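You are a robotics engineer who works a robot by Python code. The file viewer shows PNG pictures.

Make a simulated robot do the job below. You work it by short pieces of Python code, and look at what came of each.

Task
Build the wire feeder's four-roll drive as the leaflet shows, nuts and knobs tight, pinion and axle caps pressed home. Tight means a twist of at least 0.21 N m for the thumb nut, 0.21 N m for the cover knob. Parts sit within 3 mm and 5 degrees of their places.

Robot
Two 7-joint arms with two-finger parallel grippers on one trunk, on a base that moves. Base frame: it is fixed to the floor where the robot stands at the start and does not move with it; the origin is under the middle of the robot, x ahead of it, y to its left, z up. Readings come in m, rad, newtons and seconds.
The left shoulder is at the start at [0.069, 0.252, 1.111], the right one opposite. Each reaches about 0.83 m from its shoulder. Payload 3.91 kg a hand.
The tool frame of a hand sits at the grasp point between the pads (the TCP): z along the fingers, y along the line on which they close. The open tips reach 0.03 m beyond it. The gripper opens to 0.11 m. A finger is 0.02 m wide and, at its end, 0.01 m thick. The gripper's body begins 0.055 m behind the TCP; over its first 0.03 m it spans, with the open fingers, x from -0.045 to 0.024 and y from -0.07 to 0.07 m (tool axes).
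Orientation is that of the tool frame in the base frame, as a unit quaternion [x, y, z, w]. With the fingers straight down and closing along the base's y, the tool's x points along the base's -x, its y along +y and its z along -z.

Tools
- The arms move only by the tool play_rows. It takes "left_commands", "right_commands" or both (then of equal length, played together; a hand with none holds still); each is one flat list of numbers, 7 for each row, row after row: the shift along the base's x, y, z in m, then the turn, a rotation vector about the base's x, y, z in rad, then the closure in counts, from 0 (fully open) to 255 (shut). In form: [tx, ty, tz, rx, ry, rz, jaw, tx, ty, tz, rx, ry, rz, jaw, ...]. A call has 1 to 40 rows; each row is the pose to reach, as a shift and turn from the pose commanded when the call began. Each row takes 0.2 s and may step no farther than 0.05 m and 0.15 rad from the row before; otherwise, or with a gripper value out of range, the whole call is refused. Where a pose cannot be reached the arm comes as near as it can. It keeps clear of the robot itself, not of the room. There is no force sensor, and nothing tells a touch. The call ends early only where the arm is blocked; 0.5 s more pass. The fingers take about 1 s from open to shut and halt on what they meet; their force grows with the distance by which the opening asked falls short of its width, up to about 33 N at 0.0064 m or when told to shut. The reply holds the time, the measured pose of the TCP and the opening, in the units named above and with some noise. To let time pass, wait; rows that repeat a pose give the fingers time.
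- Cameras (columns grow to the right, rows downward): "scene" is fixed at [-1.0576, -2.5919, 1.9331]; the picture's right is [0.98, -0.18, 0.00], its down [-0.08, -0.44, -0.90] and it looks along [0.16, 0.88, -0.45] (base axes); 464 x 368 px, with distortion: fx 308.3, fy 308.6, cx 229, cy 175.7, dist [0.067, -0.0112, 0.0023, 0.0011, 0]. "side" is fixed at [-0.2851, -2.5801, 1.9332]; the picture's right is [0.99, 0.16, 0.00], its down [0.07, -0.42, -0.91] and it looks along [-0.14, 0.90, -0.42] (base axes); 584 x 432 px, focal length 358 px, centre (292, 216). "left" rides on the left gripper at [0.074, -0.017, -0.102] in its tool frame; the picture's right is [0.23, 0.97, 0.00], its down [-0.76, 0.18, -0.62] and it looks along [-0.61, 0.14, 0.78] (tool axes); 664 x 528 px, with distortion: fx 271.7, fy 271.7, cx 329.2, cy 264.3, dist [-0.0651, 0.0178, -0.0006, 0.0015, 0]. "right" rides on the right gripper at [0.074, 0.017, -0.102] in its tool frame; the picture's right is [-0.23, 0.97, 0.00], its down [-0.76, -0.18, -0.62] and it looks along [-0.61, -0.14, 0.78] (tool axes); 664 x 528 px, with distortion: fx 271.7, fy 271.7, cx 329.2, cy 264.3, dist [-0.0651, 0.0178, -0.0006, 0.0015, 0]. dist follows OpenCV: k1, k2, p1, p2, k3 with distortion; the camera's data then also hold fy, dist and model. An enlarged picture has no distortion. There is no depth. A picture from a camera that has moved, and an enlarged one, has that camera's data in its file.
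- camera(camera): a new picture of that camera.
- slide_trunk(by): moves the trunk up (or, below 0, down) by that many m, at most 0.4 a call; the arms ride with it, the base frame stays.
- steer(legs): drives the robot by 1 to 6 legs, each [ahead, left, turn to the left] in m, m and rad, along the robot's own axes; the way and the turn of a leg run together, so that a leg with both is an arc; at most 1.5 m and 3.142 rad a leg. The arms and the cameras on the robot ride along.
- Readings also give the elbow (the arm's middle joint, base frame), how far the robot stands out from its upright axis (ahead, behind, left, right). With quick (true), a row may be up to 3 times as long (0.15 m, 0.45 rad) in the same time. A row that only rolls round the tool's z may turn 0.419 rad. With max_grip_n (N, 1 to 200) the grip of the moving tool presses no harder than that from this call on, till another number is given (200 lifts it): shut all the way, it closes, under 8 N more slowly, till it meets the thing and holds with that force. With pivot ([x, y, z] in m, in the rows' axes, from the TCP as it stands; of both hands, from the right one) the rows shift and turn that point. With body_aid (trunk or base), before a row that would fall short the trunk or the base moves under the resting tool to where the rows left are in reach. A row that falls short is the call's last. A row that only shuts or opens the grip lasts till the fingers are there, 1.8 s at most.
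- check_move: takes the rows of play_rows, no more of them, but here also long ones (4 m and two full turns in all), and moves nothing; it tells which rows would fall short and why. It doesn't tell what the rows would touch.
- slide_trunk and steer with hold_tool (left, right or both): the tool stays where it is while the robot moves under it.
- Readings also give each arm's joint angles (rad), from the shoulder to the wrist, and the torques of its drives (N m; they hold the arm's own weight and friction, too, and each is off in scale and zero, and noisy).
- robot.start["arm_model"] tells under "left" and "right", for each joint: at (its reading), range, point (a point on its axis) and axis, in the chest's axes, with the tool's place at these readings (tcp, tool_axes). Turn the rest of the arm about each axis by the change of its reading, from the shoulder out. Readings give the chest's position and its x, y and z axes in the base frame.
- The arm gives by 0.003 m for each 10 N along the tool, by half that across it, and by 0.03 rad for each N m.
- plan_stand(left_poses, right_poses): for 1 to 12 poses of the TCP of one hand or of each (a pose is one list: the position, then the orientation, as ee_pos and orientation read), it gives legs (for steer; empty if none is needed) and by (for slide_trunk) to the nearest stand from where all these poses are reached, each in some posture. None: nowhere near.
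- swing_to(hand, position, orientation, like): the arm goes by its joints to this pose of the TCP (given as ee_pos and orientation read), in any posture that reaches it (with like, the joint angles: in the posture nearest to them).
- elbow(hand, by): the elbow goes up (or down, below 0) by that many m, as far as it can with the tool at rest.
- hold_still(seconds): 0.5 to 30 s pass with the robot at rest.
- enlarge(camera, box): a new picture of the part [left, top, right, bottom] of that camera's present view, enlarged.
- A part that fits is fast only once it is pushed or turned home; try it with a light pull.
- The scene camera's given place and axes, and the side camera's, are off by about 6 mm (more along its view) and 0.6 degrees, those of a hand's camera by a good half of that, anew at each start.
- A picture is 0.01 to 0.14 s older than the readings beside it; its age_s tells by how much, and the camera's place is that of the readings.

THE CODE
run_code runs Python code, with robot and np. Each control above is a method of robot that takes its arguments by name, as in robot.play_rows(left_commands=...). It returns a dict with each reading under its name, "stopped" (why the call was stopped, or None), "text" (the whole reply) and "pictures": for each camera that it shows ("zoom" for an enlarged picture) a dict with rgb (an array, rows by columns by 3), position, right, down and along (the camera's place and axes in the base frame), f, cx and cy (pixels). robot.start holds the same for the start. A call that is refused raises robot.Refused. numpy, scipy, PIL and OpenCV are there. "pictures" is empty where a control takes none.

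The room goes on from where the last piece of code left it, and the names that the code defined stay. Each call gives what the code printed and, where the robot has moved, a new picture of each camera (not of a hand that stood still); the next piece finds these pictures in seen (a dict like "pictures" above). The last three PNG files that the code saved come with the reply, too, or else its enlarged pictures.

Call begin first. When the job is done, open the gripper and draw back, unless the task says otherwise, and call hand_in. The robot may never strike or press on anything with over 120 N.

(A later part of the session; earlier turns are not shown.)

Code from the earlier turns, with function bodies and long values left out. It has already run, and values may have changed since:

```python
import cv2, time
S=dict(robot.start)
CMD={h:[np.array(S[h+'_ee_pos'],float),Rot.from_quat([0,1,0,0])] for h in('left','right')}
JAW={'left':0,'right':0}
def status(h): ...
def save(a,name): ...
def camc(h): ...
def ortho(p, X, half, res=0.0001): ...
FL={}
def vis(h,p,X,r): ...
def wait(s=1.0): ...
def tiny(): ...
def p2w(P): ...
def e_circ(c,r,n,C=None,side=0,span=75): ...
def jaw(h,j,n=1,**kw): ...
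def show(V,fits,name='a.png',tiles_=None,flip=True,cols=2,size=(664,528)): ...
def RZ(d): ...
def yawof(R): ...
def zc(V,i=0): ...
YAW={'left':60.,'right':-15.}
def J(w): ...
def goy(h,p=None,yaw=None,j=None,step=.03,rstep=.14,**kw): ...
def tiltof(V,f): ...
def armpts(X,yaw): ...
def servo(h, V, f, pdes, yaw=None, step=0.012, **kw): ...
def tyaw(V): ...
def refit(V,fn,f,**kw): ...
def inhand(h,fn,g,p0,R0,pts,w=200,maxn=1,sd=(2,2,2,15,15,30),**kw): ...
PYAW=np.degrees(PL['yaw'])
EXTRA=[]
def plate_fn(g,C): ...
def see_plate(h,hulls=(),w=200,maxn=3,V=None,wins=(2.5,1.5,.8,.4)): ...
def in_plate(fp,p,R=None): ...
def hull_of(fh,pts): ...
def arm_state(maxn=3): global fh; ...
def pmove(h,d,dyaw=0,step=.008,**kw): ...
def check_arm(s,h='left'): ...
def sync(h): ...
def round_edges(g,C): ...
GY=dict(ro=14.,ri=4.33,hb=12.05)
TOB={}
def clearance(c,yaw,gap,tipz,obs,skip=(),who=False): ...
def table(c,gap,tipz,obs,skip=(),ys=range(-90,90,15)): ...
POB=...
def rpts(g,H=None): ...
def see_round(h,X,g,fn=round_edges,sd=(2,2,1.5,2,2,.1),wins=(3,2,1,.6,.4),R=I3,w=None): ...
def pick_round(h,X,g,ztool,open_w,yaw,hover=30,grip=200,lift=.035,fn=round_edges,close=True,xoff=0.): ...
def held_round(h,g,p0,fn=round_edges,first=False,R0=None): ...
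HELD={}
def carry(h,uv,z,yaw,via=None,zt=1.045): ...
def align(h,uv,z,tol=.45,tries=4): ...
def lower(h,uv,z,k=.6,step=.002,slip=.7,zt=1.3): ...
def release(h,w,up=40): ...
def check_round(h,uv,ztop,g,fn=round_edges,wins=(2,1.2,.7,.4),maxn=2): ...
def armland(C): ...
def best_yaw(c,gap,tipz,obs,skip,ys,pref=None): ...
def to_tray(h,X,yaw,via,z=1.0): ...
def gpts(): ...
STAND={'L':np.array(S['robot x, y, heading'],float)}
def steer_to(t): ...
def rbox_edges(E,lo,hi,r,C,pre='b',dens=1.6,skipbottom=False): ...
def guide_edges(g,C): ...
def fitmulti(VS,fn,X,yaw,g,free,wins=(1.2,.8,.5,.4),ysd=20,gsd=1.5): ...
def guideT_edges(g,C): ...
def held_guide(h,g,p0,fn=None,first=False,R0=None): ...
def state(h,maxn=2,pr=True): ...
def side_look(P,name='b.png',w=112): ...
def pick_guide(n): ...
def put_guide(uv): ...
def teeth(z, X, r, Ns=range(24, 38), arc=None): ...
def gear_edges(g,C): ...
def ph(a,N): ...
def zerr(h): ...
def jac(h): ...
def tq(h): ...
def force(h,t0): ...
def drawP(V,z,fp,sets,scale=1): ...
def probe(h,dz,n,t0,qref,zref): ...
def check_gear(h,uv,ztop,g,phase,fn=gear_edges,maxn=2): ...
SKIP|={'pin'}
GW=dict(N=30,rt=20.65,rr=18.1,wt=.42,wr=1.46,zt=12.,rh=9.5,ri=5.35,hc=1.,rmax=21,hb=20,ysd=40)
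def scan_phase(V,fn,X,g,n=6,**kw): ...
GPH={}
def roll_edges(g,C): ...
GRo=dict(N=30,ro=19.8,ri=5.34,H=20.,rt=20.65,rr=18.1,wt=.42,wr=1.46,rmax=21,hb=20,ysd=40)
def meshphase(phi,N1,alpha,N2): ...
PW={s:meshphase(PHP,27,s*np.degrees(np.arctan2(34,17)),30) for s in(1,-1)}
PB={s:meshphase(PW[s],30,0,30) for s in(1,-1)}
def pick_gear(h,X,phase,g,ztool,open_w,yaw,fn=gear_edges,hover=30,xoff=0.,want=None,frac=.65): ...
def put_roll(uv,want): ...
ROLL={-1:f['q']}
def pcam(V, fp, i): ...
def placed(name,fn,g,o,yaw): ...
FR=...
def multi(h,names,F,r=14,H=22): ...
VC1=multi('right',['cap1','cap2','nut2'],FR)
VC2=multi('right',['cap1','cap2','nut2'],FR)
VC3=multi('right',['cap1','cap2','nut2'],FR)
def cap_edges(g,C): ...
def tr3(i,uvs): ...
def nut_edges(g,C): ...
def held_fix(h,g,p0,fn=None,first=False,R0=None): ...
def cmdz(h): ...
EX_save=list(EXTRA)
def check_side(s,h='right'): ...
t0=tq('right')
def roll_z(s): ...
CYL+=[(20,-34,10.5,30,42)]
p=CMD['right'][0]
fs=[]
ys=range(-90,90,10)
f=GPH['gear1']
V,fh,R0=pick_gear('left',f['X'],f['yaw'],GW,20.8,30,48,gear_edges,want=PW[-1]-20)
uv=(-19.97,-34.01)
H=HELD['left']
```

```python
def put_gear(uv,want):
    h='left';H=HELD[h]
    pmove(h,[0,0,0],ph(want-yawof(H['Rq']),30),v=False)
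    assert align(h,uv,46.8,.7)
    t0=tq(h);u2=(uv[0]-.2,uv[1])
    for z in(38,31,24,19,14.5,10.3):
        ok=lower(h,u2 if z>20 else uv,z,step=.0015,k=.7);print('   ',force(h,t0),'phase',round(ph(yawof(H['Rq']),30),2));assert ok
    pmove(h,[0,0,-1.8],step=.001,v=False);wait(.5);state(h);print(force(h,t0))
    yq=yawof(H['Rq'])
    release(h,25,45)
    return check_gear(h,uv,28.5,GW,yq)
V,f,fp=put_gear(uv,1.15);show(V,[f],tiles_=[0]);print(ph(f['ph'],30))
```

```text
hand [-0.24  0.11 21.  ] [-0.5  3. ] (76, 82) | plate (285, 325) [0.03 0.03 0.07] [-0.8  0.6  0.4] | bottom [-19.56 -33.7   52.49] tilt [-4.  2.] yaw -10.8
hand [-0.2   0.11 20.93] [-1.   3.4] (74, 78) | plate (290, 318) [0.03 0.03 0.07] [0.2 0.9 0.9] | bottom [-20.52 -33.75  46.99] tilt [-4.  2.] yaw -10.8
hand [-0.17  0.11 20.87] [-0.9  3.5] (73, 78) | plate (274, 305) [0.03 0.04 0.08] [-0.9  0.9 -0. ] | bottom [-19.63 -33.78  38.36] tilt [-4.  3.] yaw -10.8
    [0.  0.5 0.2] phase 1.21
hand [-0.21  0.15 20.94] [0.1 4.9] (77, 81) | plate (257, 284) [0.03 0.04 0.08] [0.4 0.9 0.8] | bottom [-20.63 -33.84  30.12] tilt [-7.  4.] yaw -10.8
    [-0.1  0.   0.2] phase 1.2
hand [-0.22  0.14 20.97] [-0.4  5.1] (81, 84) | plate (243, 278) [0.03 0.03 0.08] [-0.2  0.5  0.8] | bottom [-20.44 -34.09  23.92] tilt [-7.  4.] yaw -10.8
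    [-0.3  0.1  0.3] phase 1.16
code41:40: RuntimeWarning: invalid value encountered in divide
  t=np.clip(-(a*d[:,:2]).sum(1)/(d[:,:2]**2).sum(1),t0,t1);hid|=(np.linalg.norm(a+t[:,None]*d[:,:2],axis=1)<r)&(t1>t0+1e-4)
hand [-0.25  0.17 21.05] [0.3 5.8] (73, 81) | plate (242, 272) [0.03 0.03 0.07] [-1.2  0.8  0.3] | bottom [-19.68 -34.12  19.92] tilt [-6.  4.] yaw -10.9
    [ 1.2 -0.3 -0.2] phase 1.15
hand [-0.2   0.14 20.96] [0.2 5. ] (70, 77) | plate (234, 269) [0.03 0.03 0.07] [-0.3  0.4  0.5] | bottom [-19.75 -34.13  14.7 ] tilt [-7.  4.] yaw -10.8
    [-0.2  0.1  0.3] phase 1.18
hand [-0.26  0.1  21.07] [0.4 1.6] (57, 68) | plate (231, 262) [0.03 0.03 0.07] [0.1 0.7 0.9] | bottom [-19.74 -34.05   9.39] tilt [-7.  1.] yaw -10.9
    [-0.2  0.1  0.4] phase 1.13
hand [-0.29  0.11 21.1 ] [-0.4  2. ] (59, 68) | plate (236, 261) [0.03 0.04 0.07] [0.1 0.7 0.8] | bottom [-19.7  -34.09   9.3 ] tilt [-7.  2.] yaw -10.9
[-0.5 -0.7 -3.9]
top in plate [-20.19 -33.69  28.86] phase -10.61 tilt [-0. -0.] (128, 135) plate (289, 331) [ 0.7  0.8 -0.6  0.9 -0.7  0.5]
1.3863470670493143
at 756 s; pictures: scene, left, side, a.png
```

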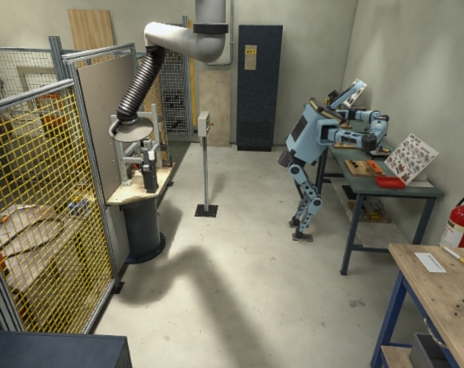

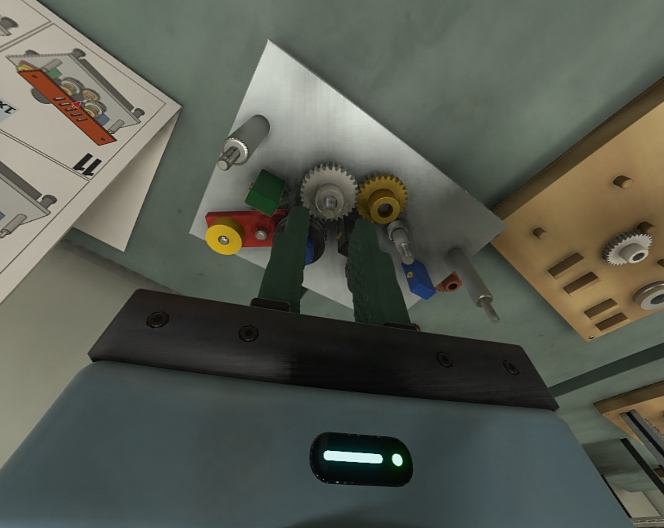

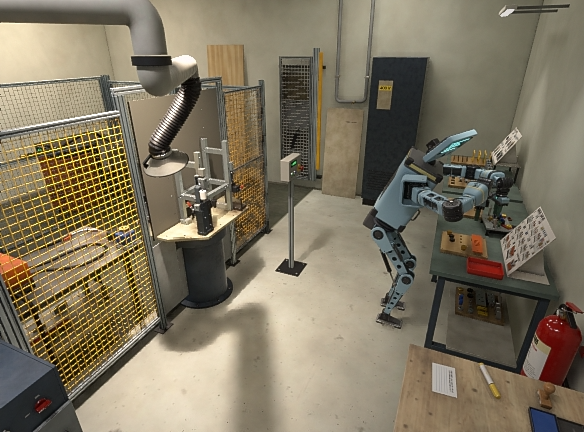

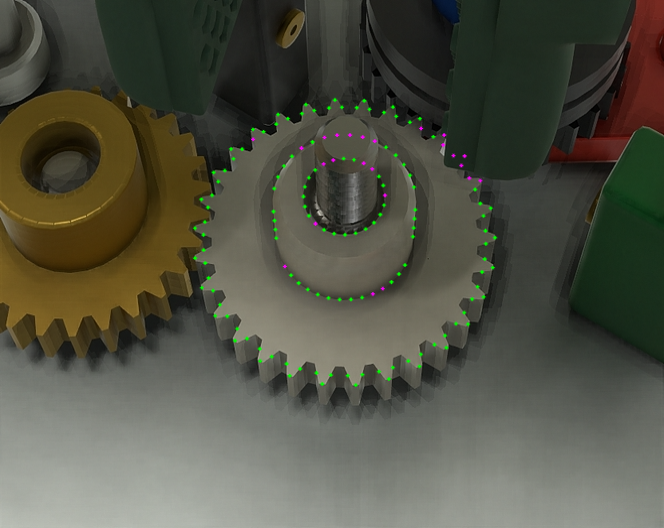

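```python
np.seterr(invalid='ignore',divide='ignore')
SKIP|={'drvR_base','drvR_csil','drvR_sil'};CYL+=[(-20,-34,18,9.3,17),(-20,-34,9,17,28.5)];GEARPH={-1:f['ph']}
to_tray('left',FL['gear2'],20,(0.65,-0.1),z=.98)
f=GPH['gear2']
V,fh,R0=pick_gear('left',f['X'],f['yaw'],GW,20.8,30,18,gear_edges,want=PW[1]+20)
TOB.pop('gear2');TOB.pop('gear2h')
HELD['left']=dict(g=GW,f=fh,H=19.35,fn=gear_edges,R0=R0);uv=(-19.97,34.01)
carry('left',uv,44.6+14,PYAW-20)
q=state('left',3);H=HELD['left']
V,f,fp=put_gear(uv,2.1);show(V,[f],tiles_=[0]);print(ph(f['ph'],30));GEARPH[1]=f['ph']
SKIP|={'drvL_base','drvL_csil','drvL_sil'};CYL+=[(-20,34,18,9.3,17),(-20,34,9,17,28.5)]
```

```text
hover [0.6316 0.0181 0.8824] 3.16 [-1.13 -1.13 51.33] (128, 134)
turn -0.9
near [0.6308 0.0179 0.8828] 3.26 [ 0.08  0.27 25.3 ] (103, 113)
gap 0.0181 0.0181 held [ 0.12  0.12 20.93] [-2.4  2.1] phase in hand -2.06 (75, 80)
hand [ 0.06  0.15 21.02] [-1.2  1.8] (72, 81) | plate (340, 355) [0.03 0.03 0.06] [-0.3  0.9  0.3] | bottom [-21.72  32.34  58.44] tilt [0. 3.] yaw -34.3
hand [ 0.02  0.16 21.1 ] [-0.6  1.3] (73, 84) | plate (316, 328) [0.03 0.03 0.07] [0.3 0.8 1.3] | bottom [-19.5   34.36  52.96] tilt [-1.  3.] yaw -33.8
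hand [ 0.06  0.14 21.05] [-0.5  0.8] (69, 78) | plate (299, 314) [0.03 0.03 0.07] [-0.1  0.2 -0.5] | bottom [-20.37  34.17  46.19] tilt [-1.  3.] yaw -33.8
hand [ 0.03  0.17 21.09] [-0.5  2.5] (76, 80) | plate (290, 307) [0.03 0.03 0.07] [ 0.3 -0.  -0.4] | bottom [-20.22  34.13  37.4 ] tilt [0. 5.] yaw -33.9
    [0.  0.3 0.5] phase 2.14
hand [ 0.13  0.12 20.93] [-1.3  0.8] (73, 79) | plate (269, 290) [0.03 0.03 0.07] [1.  0.8 0.1] | bottom [-20.19  34.    31.11] tilt [-0.  3.] yaw -33.9
    [-0.   0.2  0.4] phase 2.12
hand [ 0.12  0.12 20.96] [-1.8  0.6] (72, 81) | plate (263, 279) [0.03 0.03 0.06] [-0.2  1.1  0.4] | bottom [-20.17  33.86  24.62] tilt [-0.  3.] yaw -33.9
    [-0.   0.1  0.1] phase 2.11
hand [ 0.12  0.13 20.96] [-1.1  1.2] (64, 75) | plate (242, 268) [0.04 0.03 0.06] [0.2 0.7 0.4] | bottom [-20.22  33.8   19.21] tilt [0. 3.] yaw -33.9
    [-0.1  0.1  0.2] phase 2.11
hand [ 0.16  0.11 20.89] [-1.3  0.7] (60, 71) | plate (234, 260) [0.04 0.03 0.06] [ 0.7  0.9 -0.2] | bottom [-19.67  33.89  14.41] tilt [-1.  3.] yaw -33.9
    [-0.2  0.1  0.4] phase 2.08
hand [ 0.16  0.11 20.87] [-1.2  0.9] (57, 66) | plate (231, 256) [0.04 0.03 0.06] [ 0.7  1.3 -0. ] | bottom [-19.72  33.86   9.91] tilt [0. 3.] yaw -33.9
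    [-0.2  0.4  0.3] phase 2.08
hand [ 0.16  0.12 20.94] [-1.9  1.9] (55, 66) | plate (230, 256) [0.04 0.03 0.06] [-0.   1.6 -0.2] | bottom [-19.74  33.83   9.26] tilt [1. 3.] yaw -33.9
[-0.4 -0.4 -1.8]
top in plate [-19.8   33.86  28.93] phase -33.92 tilt [1. 0.] (126, 131) plate (283, 301) [ 0.3  0.3  0.5 -1.  -0.5 -0.4]
2.078814885211628
at 791 s; pictures: scene, left, side, a.png
```

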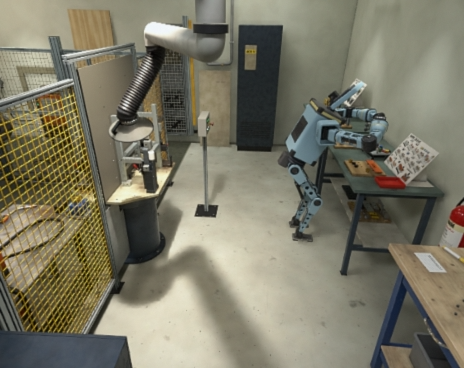

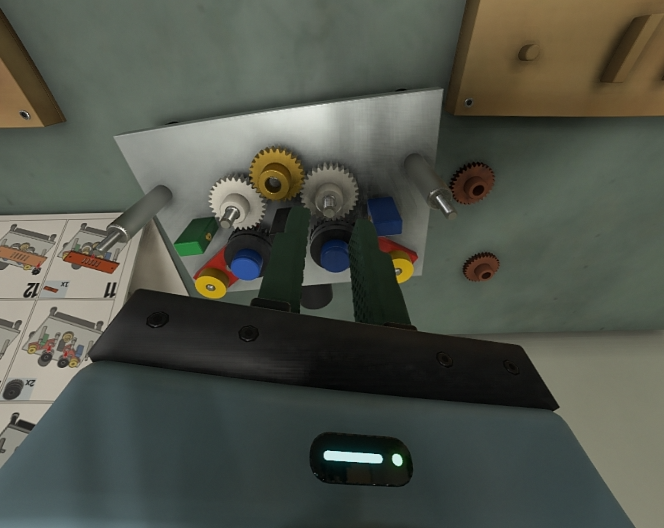

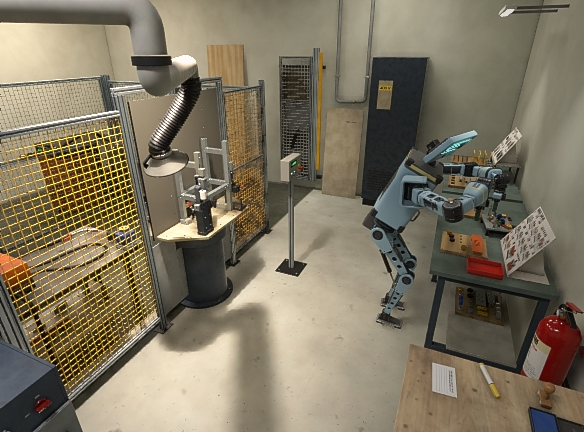

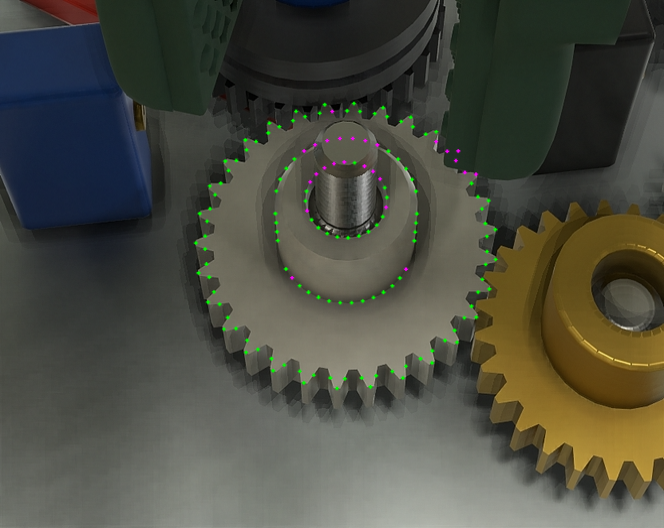

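```python
POB['capL']=(20.3,34,11,43);POB['pin']=(-37,0,10,31.5)
def clr(c,yaw,xoff,gap,tipz,skip): return clearance(np.array(c,float)+RZ(yaw).apply([xoff,0,0])[:2],yaw,gap,tipz,POB,skip,True)
for tipz in(24,33.1):
    for s in(1,-1):
        r=sorted([(clr([-20,s*34],y,x,43,tipz,['drv']),y,x) for y in range(-90,90,2) for x in(-4,-3,-2,0,2,3,4)],reverse=True)[:5];print(tipz,s,r)
print([(y,clr([-20,34],y,0,43,33.1,['drv'])) for y in range(-30,50,5)])
```

```text
24 1 [((0.2, 'pin'), 14, -4), ((0.2, 'pin'), 12, -3), ((0.1, 'pin'), 10, -2), ((-0.0, 'pin'), 6, 0), ((-0.2, 'pin'), 2, 2)]
24 -1 [((0.2, 'pin'), -12, -3), ((0.2, 'pin'), -14, -4), ((0.1, 'pin'), -10, -2), ((-0.0, 'pin'), -6, 0), ((-0.2, 'pin'), -2, 2)]
33.1 1 [((7.3, 'gL4'), 0, -4), ((6.4, 'gM3'), 2, -4), ((6.3, 'gL4'), 0, -3), ((6.2, 'gL4'), -2, -4), ((5.4, 'gM3'), 4, -4)]
33.1 -1 [((7.3, 'gM4'), 0, -4), ((6.4, 'gM4'), -2, -4), ((6.3, 'gM4'), 0, -3), ((6.2, 'gR3'), 2, -4), ((5.4, 'gM4'), -2, -3)]
[(-30, (-0.2, 'gL4')), (-25, (-0.2, 'gL4')), (-20, (-0.5, 'gL4')), (-15, (-1.1, 'gL4')), (-10, (-1.9, 'gL4')), (-5, (0.6, 'gL4')), (0, (3.3, 'gL4')), (5, (1.0, 'gM3')), (10, (-1.5, 'gM3')), (15, (-2.2, 'gM3')), (20, (-2.2, 'gM3')), (25, (-2.2, 'gM3')), (30, (-2.2, 'gM3')), (35, (-2.2, 'gM3')), (40, (-2.2, 'gM3')), (45, (-2.2, 'gM3'))]
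at 791 s; pictures: none, as the robot has not moved
```

```python
GRi=dict(ro=19.72,ri=9.86,hb=12.,nobot=0)
to_tray('left',FL['ring1'],25,(0.63,-0.1),z=.98)
V,fh=pick_round('left',np.r_[FL['ring1'][:2],.874],GRi,24.7,48,25,xoff=-3.)
TOB.pop('ring1')
HELD['left']=dict(g=GRi,f=fh,H=12.);uv=(-20.05,-33.85)
show(V,[fh],'b.png')
carry('left',uv,44.6+10,PYAW,via=(0.63,-0.12))
q=state('left',3);H=HELD['left'];show(H['V'],[H['fp'],H['f']],size=(500,398))
```

```text
hover [ 0.5307 -0.0345  0.874 ] [-1.46  0.23 54.32] (92, 100)
near [ 0.5318 -0.0356  0.8753] [-3.33 -0.21 28.86] (94, 98)
gap 0.0385 0.0385 held [-2.91  0.21 24.6 ] [1.4 2.6] (85, 86)
hand [-2.89  0.2  24.57] [1.5 3.5] (79, 80) | plate (292, 324) [0.03 0.03 0.06] [-0.7  1.6  0. ] | bottom [-17.83 -33.96  54.18] tilt [1. 2.] yaw 0.1
at 811 s; pictures: scene, left, side, b.png, a.png
```

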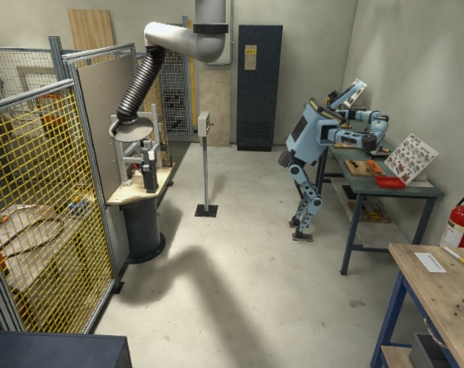

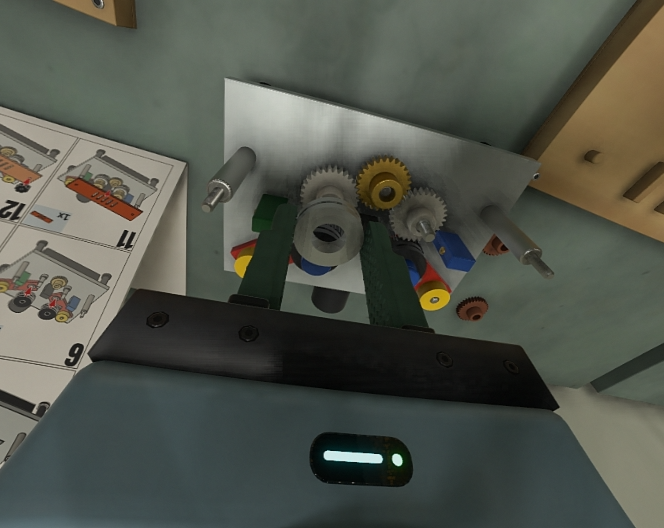

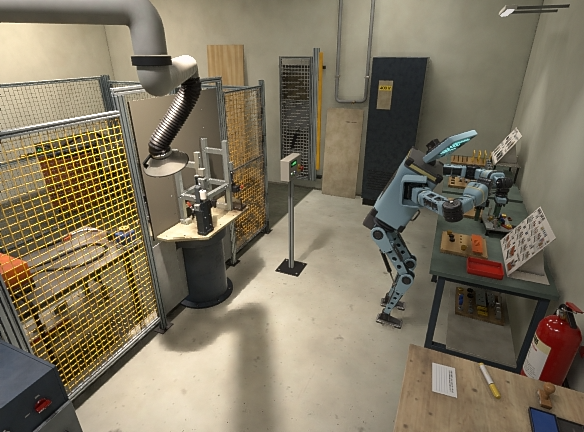

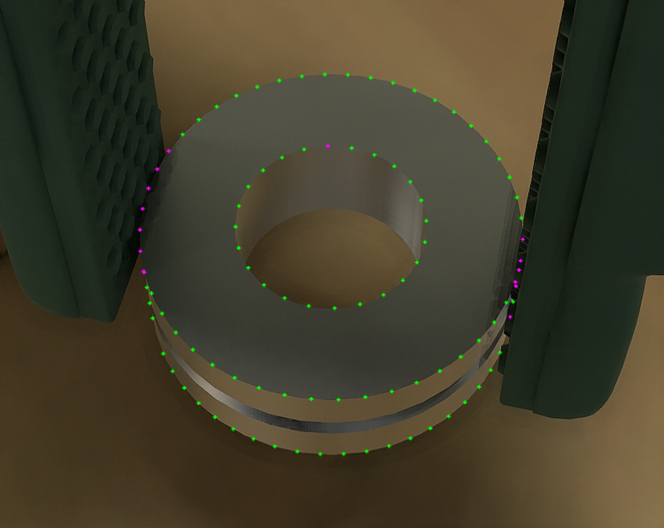

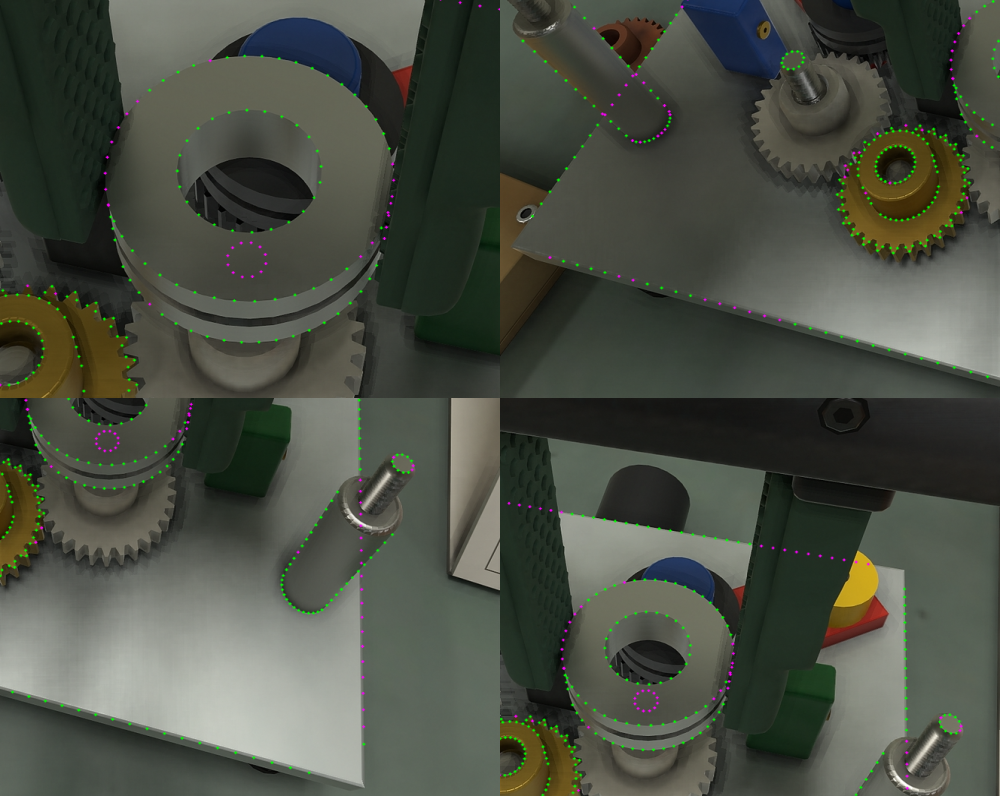

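```python
def put_ring(uv):
    h='left';H=HELD[h]
    assert align(h,uv,31.3,.5)
    t0=tq(h);zr=32.4-12+(30-H['f']['p'][2])
    ok=lower(h,uv,zr,step=.0012,k=.7,zt=1.0);print(zr,force(h,t0));assert ok
    jaw(h,J(43.5),3,v=False);wait(1.0);print(S[h+'_finger_gap'])
    pmove(h,[0,0,40],step=.008,v=False);wait(.8)
    return check_round(h,uv,29.4,dict(ro=19.72,ri=9.86,rmax=21,hb=4.6))
V,f,fp=put_ring(uv);show(V,[f],tiles_=[0]);
```

```text
hand [-2.89  0.2  24.55] [1.3 3.1] (85, 86) | plate (241, 271) [0.03 0.03 0.07] [-0.3  0.9  0.1] | bottom [-20.93 -33.73  36.81] tilt [1. 2.] yaw 0.1
hand [-2.9   0.21 24.58] [1.4 3.3] (82, 83) | plate (244, 268) [0.03 0.03 0.07] [-0.   1.2  0.6] | bottom [-19.69 -33.67  31.19] tilt [0. 2.] yaw 0.0
hand [-2.87  0.2  24.53] [1.5 2.6] (83, 86) | plate (237, 262) [0.03 0.03 0.07] [-0.6  1.3 -0.2] | bottom [-19.51 -34.32  25.89] tilt [0. 1.] yaw 0.0
25.823836092092165 [ 0.3  0.3 -0. ]
0.0438
top in plate [-19.49 -34.33  28.89] tilt [-1.  0.] (93, 94) plate (277, 327) [ 0.7  1.5  0.4  1.1  0.1 -0.3]
at 821 s; pictures: scene, left, side, a.png
```

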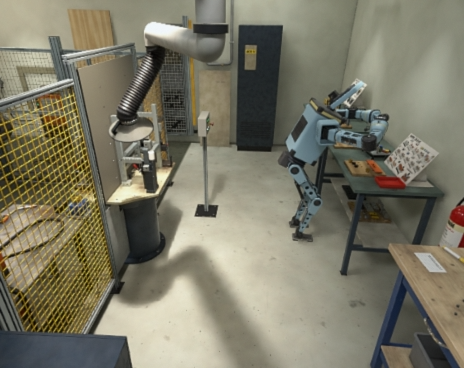

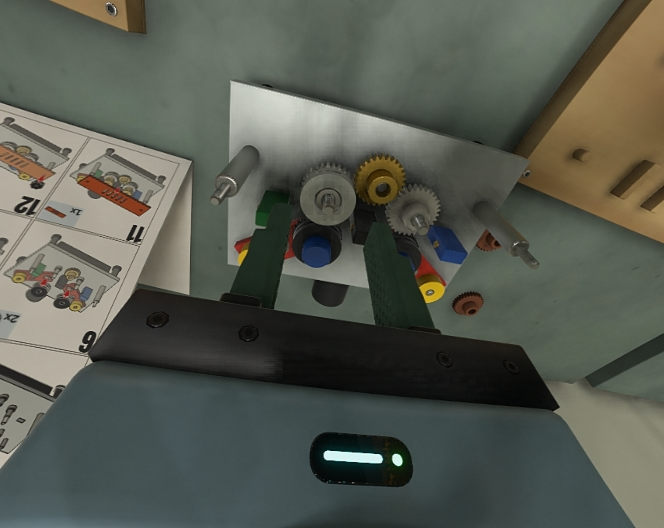

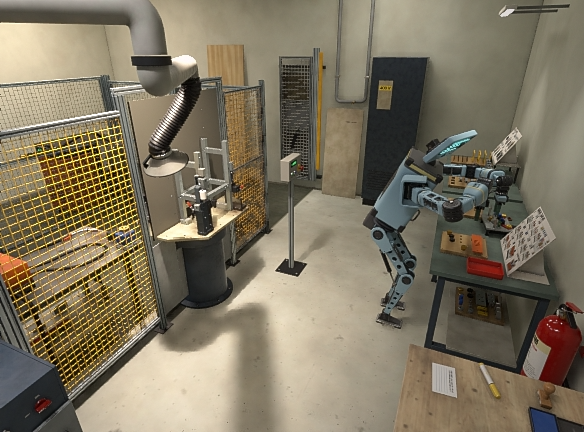

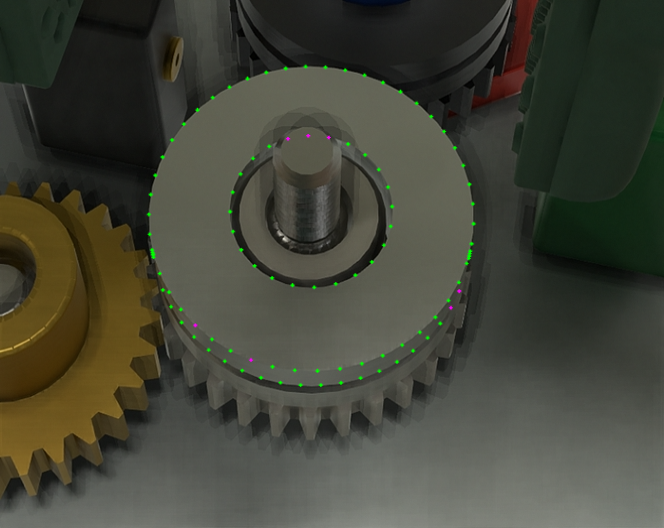

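```python
CYL+=[(-20,-34,19,17,28.8)]
to_tray('left',FL['ring2'],-40,(0.65,-0.05),z=.98)
V,fh=pick_round('left',np.r_[FL['ring2'][:2],.874],GRi,24.7,48,-40,xoff=-3.)
TOB.pop('ring2')
HELD['left']=dict(g=GRi,f=fh,H=12.);uv=(-19.9,33.9)
carry('left',uv,44.6+10,PYAW,via=(0.65,-0.05))
q=state('left',3);H=HELD['left']
V,f,fp=put_ring(uv);show(V,[f],tiles_=[0]);CYL+=[(-20,34,19,17,28.8)]
```

```text
TROUBLE ['left hand out of reach, approached as far as the arm can: row 7 (row 7: joint 7 at its end (1 is at the shoulder); short by 0.009 m and 0.017 rad)']
left p=[0.6571 0.1205 0.9834] err_mm=[-2.6 -7.3  3.4] rerr=[0.3 0.  0.6] gap=0.0438 q=[ 1.87  1.36 -1.31  1.96 -1.56  1.69 -3.01]
Traceback (most recent call last):
  File "code116", line 3, in <module>
    to_tray('left',FL['ring2'],-40,(0.65,-0.05),z=.98)
    ~~~~~~~^^^^^^^^^^^^^^^^^^^^^^^^^^^^^^^^^^^^^^^^^^^
  File "code59", line 5, in to_tray
    p=CMD[h][0];goy(h,[p[0],p[1],max(p[2],1.04)],v=False);goy(h,[via[0],via[1],1.04],(YAW[h]+yaw)/2,v=False);goy(h,[X[0],X[1],z],yaw,v=False)
                                                                                                             ~~~^^^^^^^^^^^^^^^^^^^^^^^^^^^^^
  File "code44", line 8, in goy
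    try: r=path(h,wps,step=step,rstep=rstep,**kw)
           ~~~~^^^^^^^^^^^^^^^^^^^^^^^^^^^^^^^^^^
  File "code10", line 19, in path
    raise Halt(str(t))
Halt: ['left hand out of reach, approached as far as the arm can: row 7 (row 7: joint 7 at its end (1 is at the shoulder); short by 0.009 m and 0.017 rad)']
at 826 s; pictures: scene, left, side
```

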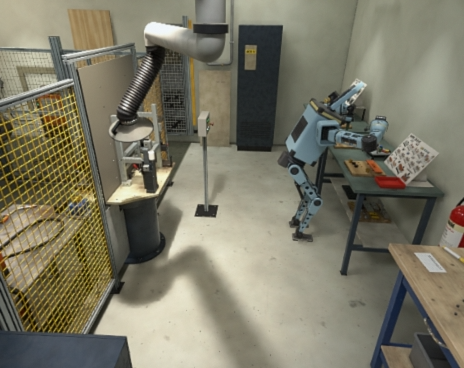

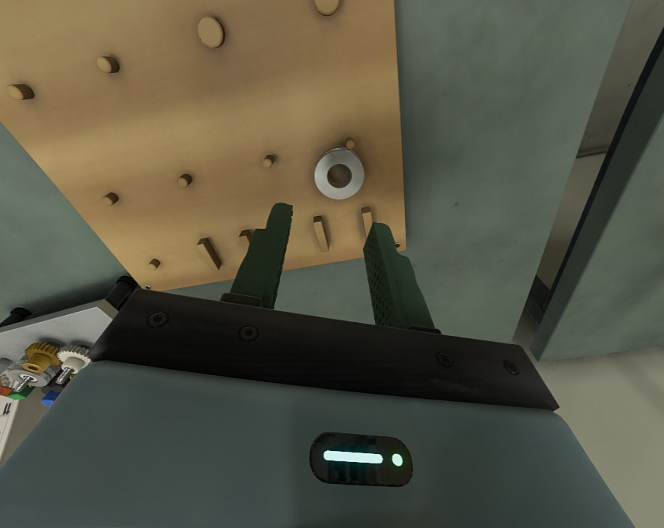

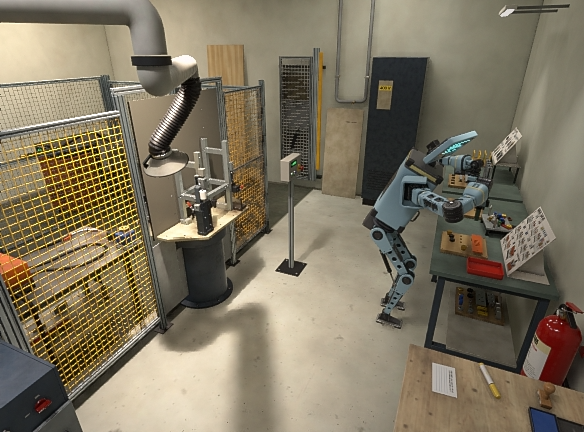

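```python
goy('left',[0.66,0.128,0.98],-20,v=False)
V,fh=pick_round('left',np.r_[FL['ring2'][:2],.874],GRi,24.7,48,-20,xoff=-3.)
TOB.pop('ring2')
HELD['left']=dict(g=GRi,f=fh,H=12.);uv=(-19.9,33.9)
carry('left',uv,44.6+10,PYAW,via=(0.65,-0.05))
q=state('left',3);H=HELD['left']
V,f,fp=put_ring(uv);show(V,[f],tiles_=[0]);CYL+=[(-20,34,19,17,28.8)]
```

```text
hover [0.659  0.1281 0.8738] [ 1.13  0.42 52.51] (93, 100)
near [0.6591 0.1273 0.8743] [-2.85 -0.4  29.36] (96, 99)
gap 0.0385 0.0385 held [-4.09  0.22 24.81] [-1.7  3.8] (81, 86)
hand [-4.05  0.2  24.69] [-2.2  3.3] (81, 86) | plate (324, 338) [0.03 0.02 0.05] [-0.2  1.   0.4] | bottom [-15.35  32.55  52.71] tilt [1. 6.] yaw -0.0
hand [-4.09  0.21 24.75] [-1.7  4.3] (80, 83) | plate (256, 274) [0.04 0.03 0.08] [-0.5  1.   0.2] | bottom [-19.62  33.71  37.22] tilt [-0.  7.] yaw 0.0
hand [-4.08  0.21 24.73] [-1.8  4.6] (83, 86) | plate (232, 249) [0.04 0.04 0.1 ] [-0.3  1.   0.1] | bottom [-19.59  33.58  31.61] tilt [-1.  7.] yaw 0.0
hand [-4.06  0.2  24.71] [-2.2  3.4] (83, 86) | plate (217, 237) [0.04 0.04 0.11] [0.2 0.2 0.6] | bottom [-20.25  34.81  25.88] tilt [-0.  6.] yaw -0.0
25.672378147110834 [-0.2 -0.2  0.1]
0.0432
top in plate [-19.68  33.92  28.86] tilt [1. 0.] (92, 95) plate (310, 333) [-0.1  0.9  0.1 -1.6  0.8  0.4]
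at 850 s; pictures: scene, left, side, a.png
```

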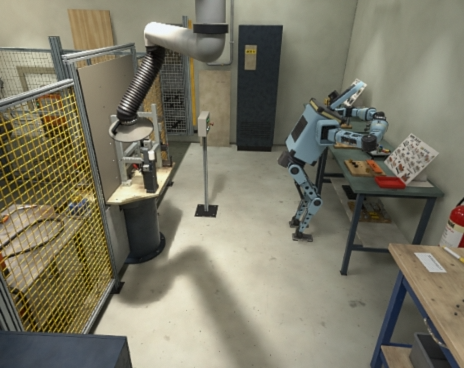

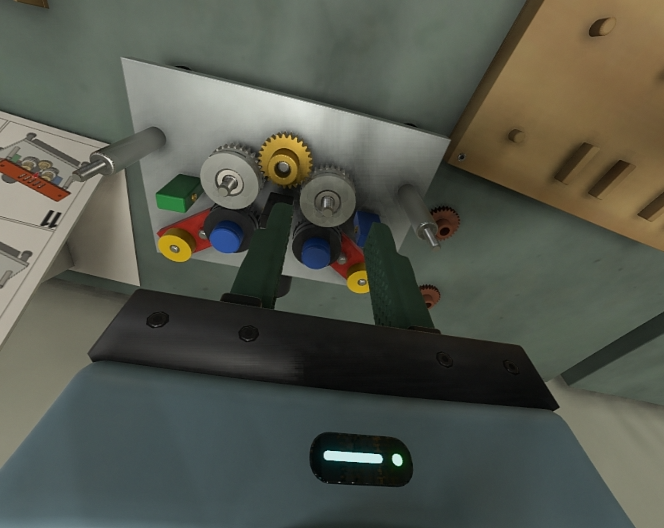

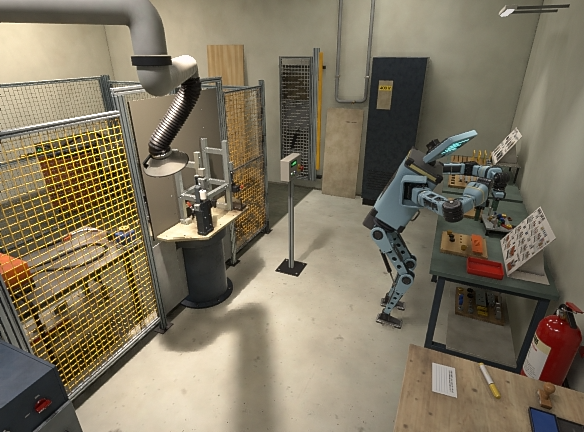

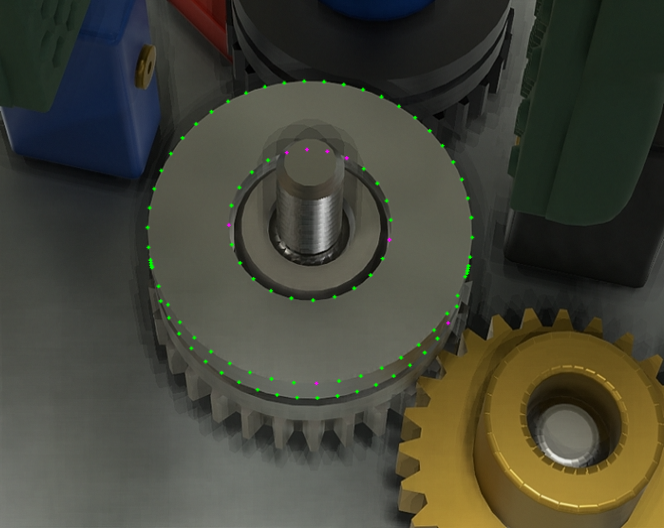

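```python
goy('left',p2w([55,0,125]),PYAW,0,v=False);wait()
for s in(1,-1): V,f,fp=check_round('left',(54.4,s*83.2),19.5,GY)
GN=dict(N=24,rt=14.8,rr=14.1,ri=4.3,hh=14.,hb=24.5,rc=11.5,rmax=15,ysd=60)
Xn,_,g2,_=fitmulti([VC1,VC2,VC3],lambda g,C:{'hole':e_circ([0,0,0],g['ri'],24)},FR['nut2'],0,GN,['ri'],wins=(1,.6,.4),ysd=.1)
for N in(22,23,24,25):
    GN['N']=N;f=scan_phase(VC2,nut_edges,Xn,GN);f3=scan_phase(VC3,nut_edges,Xn,GN);print(N,f['n'],round(ph(f['yaw'],N),1),f3['n'],round(ph(f3['yaw'],N),1))
save(cv2.resize(ortho(zc(VC2,2),Xn,.017,.00005),(680,680)),'a.png')
```

```text
top in plate [54.72 83.51 19.69] tilt [1. 1.] (98, 100) plate (240, 268) [ 0.4  1.1  0.1  0.8 -0.6  1.4]
top in plate [ 54.83 -83.57  19.2 ] tilt [0. 1.] (98, 99) plate (233, 249) [ 0.4  1.1  0.2  0.  -0.5  1.7]
X [ 0.429  -0.6231  0.8884] yaw -0.0 {'ri': (4.28, 0.04)} [(24, 24), (24, 24), (24, 24)]
22 (50, 59) 2.7 (43, 46) -0.0
23 (54, 58) 0.0 (46, 48) -2.6
24 (77, 89) -2.5 (78, 78) -5.0
25 (50, 59) -7.2 (45, 50) -4.8
at 852 s; pictures: scene, left, side, a.png
```

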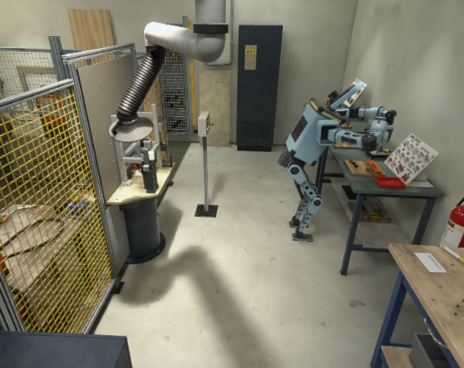

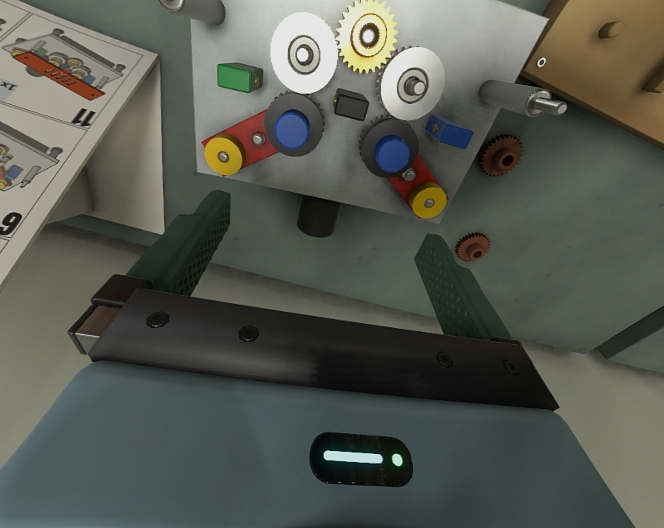

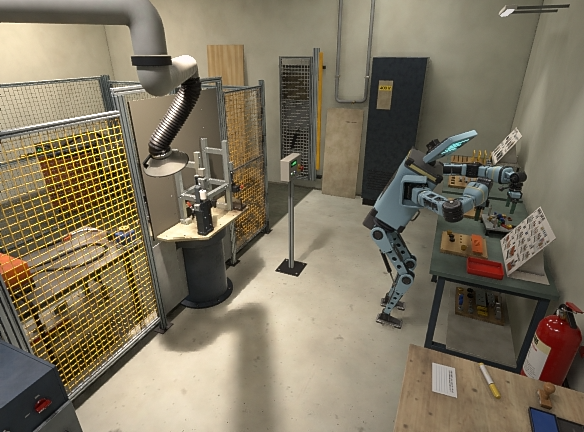

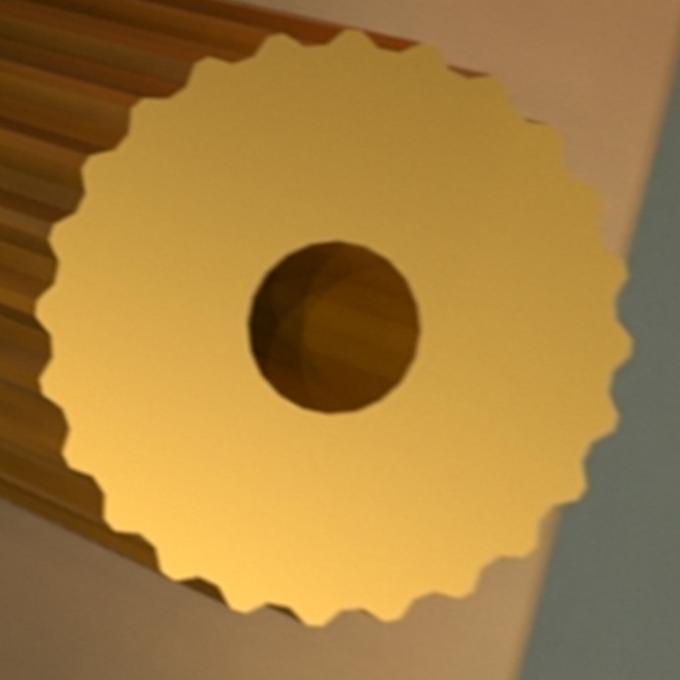

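```python
import inspect,time
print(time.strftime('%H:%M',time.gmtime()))
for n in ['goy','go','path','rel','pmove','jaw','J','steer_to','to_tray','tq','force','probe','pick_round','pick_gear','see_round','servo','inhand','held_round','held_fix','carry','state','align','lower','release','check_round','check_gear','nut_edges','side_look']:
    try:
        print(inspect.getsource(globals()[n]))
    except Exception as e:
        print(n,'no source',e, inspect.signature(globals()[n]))
status()
```

```text
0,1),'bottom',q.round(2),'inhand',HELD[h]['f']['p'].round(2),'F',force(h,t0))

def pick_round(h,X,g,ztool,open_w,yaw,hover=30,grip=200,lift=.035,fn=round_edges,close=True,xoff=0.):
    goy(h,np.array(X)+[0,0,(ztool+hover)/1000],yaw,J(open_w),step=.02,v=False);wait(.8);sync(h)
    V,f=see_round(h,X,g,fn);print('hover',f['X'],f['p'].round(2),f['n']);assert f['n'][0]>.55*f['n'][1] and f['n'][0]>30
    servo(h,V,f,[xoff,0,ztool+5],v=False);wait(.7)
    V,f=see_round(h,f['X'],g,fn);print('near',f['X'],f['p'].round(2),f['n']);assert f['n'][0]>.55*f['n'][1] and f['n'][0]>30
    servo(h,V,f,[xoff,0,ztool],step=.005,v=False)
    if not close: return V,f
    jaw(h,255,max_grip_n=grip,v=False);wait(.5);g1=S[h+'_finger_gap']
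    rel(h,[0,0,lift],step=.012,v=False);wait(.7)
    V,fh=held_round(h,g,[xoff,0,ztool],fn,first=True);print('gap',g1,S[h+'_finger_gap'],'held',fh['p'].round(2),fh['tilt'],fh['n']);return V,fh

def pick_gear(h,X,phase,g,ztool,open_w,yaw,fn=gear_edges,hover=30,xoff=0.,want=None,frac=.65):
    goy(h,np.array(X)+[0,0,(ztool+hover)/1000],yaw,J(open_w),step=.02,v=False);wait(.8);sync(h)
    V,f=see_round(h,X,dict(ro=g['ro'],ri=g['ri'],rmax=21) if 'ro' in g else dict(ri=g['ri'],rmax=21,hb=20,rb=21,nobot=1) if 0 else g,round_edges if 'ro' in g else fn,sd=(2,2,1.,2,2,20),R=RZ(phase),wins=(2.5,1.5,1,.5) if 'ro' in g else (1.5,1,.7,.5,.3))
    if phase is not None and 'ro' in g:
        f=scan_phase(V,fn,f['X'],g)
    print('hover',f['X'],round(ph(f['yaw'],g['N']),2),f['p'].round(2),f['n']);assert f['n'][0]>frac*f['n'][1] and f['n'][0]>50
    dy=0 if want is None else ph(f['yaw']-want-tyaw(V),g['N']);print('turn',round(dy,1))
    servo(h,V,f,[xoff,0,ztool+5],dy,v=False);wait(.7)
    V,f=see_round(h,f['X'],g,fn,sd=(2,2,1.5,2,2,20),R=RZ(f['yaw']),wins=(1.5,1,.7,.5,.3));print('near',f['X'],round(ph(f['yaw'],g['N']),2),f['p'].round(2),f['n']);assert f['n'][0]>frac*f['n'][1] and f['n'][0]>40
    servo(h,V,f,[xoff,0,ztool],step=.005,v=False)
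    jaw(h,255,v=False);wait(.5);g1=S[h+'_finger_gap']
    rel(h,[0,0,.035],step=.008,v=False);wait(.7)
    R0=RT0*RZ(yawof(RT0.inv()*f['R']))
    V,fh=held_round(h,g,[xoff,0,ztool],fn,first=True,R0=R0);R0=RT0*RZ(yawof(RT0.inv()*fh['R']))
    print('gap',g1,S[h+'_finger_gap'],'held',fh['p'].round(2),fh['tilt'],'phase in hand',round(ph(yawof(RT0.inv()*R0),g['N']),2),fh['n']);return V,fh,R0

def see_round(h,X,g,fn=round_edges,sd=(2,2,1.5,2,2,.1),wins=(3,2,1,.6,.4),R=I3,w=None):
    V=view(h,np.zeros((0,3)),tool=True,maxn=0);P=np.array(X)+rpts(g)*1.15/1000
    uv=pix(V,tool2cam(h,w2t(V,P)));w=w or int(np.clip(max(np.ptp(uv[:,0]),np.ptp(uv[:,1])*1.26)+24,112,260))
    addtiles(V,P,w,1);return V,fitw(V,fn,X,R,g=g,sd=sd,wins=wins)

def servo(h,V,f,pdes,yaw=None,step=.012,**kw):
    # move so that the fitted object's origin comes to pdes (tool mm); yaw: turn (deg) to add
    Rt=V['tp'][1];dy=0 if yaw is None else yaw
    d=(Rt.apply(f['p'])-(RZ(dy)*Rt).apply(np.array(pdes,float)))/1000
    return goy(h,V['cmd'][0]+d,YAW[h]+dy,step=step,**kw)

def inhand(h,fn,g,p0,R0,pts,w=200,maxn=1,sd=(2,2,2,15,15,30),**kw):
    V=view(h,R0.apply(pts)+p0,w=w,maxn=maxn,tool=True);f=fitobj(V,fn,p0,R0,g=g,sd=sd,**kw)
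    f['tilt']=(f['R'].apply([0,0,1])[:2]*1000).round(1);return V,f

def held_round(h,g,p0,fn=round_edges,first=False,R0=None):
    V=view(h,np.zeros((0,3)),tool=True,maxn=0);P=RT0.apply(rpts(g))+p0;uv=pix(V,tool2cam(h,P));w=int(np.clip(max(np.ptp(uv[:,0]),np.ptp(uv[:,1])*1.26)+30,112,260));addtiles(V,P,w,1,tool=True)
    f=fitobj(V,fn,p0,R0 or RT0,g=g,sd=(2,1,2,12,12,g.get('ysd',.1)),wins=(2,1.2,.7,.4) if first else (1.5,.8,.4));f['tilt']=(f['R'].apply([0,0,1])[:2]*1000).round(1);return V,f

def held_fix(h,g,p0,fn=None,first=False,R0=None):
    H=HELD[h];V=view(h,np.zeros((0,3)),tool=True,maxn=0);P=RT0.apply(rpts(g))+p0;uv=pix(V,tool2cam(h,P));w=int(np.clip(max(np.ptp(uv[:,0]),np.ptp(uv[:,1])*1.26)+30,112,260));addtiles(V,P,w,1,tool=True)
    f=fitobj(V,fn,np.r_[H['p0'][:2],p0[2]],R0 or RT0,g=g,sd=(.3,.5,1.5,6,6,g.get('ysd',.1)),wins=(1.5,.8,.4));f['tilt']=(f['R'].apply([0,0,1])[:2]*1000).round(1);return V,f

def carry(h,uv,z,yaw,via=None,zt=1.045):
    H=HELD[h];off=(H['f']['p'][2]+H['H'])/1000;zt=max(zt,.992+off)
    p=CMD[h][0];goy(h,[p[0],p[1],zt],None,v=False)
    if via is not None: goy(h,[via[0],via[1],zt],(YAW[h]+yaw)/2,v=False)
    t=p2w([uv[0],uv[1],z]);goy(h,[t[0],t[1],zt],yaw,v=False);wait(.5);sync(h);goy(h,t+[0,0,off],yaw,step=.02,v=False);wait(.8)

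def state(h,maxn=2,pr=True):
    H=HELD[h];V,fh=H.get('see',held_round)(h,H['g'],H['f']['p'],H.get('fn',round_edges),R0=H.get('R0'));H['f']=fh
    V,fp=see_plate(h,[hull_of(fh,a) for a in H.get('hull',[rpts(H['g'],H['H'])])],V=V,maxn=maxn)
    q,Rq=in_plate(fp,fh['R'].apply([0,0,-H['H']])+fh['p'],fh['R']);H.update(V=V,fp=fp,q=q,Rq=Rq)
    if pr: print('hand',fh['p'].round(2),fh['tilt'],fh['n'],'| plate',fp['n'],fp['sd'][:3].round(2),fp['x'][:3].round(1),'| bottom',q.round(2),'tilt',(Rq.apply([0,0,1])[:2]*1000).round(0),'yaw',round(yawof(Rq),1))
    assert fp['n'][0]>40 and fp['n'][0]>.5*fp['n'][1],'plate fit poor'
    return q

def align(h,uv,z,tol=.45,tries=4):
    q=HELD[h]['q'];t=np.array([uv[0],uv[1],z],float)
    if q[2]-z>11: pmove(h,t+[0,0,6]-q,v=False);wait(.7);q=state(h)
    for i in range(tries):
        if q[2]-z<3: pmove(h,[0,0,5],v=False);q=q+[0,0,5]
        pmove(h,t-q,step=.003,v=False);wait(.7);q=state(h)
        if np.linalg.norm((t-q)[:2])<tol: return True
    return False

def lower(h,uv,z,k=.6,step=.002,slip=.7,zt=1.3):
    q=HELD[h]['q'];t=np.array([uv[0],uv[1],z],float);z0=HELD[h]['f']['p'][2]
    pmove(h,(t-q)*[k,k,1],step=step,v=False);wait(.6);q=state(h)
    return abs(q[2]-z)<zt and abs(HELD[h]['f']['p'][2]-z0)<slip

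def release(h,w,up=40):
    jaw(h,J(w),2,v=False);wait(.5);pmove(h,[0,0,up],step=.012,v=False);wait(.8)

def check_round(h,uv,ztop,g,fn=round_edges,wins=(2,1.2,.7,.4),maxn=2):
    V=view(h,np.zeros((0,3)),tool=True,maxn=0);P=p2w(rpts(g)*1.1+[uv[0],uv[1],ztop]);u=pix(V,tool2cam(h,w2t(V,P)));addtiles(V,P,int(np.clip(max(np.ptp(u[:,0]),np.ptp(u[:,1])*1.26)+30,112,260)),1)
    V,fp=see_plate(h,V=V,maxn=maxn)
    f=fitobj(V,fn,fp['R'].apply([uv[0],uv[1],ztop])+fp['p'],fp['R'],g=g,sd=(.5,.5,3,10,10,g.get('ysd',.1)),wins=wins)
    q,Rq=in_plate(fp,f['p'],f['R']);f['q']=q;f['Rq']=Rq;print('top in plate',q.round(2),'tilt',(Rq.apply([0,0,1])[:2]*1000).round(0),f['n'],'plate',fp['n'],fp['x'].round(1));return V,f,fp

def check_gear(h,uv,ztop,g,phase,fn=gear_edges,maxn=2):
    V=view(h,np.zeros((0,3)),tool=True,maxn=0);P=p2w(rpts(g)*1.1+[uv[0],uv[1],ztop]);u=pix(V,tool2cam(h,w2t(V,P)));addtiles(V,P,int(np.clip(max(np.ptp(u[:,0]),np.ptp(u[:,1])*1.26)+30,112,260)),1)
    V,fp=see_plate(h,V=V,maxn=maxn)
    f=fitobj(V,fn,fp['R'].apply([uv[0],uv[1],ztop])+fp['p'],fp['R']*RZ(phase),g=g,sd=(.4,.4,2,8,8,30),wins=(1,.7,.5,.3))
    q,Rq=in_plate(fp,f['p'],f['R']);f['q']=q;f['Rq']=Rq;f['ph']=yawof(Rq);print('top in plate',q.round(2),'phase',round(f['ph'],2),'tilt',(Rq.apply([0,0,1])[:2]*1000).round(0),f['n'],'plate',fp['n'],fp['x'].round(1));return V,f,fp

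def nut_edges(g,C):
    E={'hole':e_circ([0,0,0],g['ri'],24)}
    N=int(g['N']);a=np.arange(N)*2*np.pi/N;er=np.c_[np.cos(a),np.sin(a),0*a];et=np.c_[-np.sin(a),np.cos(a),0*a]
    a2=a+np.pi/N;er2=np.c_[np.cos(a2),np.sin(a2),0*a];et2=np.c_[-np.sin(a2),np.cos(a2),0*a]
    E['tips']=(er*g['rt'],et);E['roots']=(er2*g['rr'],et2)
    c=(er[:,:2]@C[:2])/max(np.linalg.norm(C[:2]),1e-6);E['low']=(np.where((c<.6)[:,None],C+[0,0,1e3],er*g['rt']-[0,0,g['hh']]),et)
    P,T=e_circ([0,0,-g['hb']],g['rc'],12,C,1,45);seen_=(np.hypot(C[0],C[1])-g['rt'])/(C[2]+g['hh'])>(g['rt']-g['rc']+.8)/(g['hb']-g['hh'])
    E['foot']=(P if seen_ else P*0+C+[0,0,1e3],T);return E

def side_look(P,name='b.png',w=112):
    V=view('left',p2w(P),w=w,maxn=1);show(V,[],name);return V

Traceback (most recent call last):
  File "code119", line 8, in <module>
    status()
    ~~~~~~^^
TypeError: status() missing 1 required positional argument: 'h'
at 852 s; pictures: none, as the robot has not moved
```

```python
status('left');status('right');print(YAW,JAW,GN)
```

```text
{'left': np.float64(-8.644497387453326), 'right': np.float64(-15.060491797021484)} {'left': 0, 'right': 185.45454545454547} {'N': 25, 'rt': 14.8, 'rr': 14.1, 'ri': 4.3, 'hh': 14.0, 'hb': 24.5, 'rc': 11.5, 'rmax': 15, 'ysd': 60}
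at 852 s; pictures: none, as the robot has not moved
```

```python
GN['N']=24
goy('left',[0.66,-0.10,1.05],-10,v=False);goy('left',[0.62,0.0,1.05],-20,v=False);goy('left',[0.58,0.0,1.05],-30,v=False)
print(status('left'),status('right'))
steer_to(STAND['R'])
print(status('left'),status('right'));print(CMD,YAW);tiny()
```

```text
left p=[ 0.5794 -0.0005  1.0494] err_mm=[-0.6 -0.5 -0.6] rerr=[ 0.1 -0.1 -0.1] gap=0.11 q=[ 2.06  1.15 -1.29  2.25 -1.36  1.81 -2.33] right p=[ 0.4888 -0.5506  1.0611] err_mm=[0.8 0.4 0.5] rerr=[0. 0. 0.] gap=0.0298 q=[ 2.08  1.02 -1.29  2.13 -1.37  1.83 -1.96]
[0.1415, -0.0414, -0.225] []
left p=[0.5757 0.1614 1.0497] err_mm=[0. 0. 0.] rerr=[0. 0. 0.] gap=0.11 q=[ 2.06  1.15 -1.29  2.24 -1.36  1.81 -2.33] right p=[ 0.4854 -0.3885  1.0607] err_mm=[0. 0. 0.] rerr=[0. 0. 0.] gap=0.0298 q=[ 2.08  1.02 -1.29  2.13 -1.37  1.83 -1.96]
{'left': [array([0.5757, 0.1614, 1.0497]), Rotation.from_matrix(array([[-0.8668,  0.4986, -0.0009],
                            [ 0.4986,  0.8668,  0.0044],
                            [ 0.003 ,  0.0033, -1.    ]]))], 'right': [array([ 0.4854, -0.3885,  1.0607]), Rotation.from_matrix(array([[-0.9662,  0.2577, -0.0003],
                            [ 0.2577,  0.9662, -0.002 ],
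                            [-0.0003, -0.002 , -1.    ]]))]} {'left': np.float64(-29.90684506075226), 'right': np.float64(-14.93193338440048)}
at 860 s; pictures: scene, right, left, side, z.png
```

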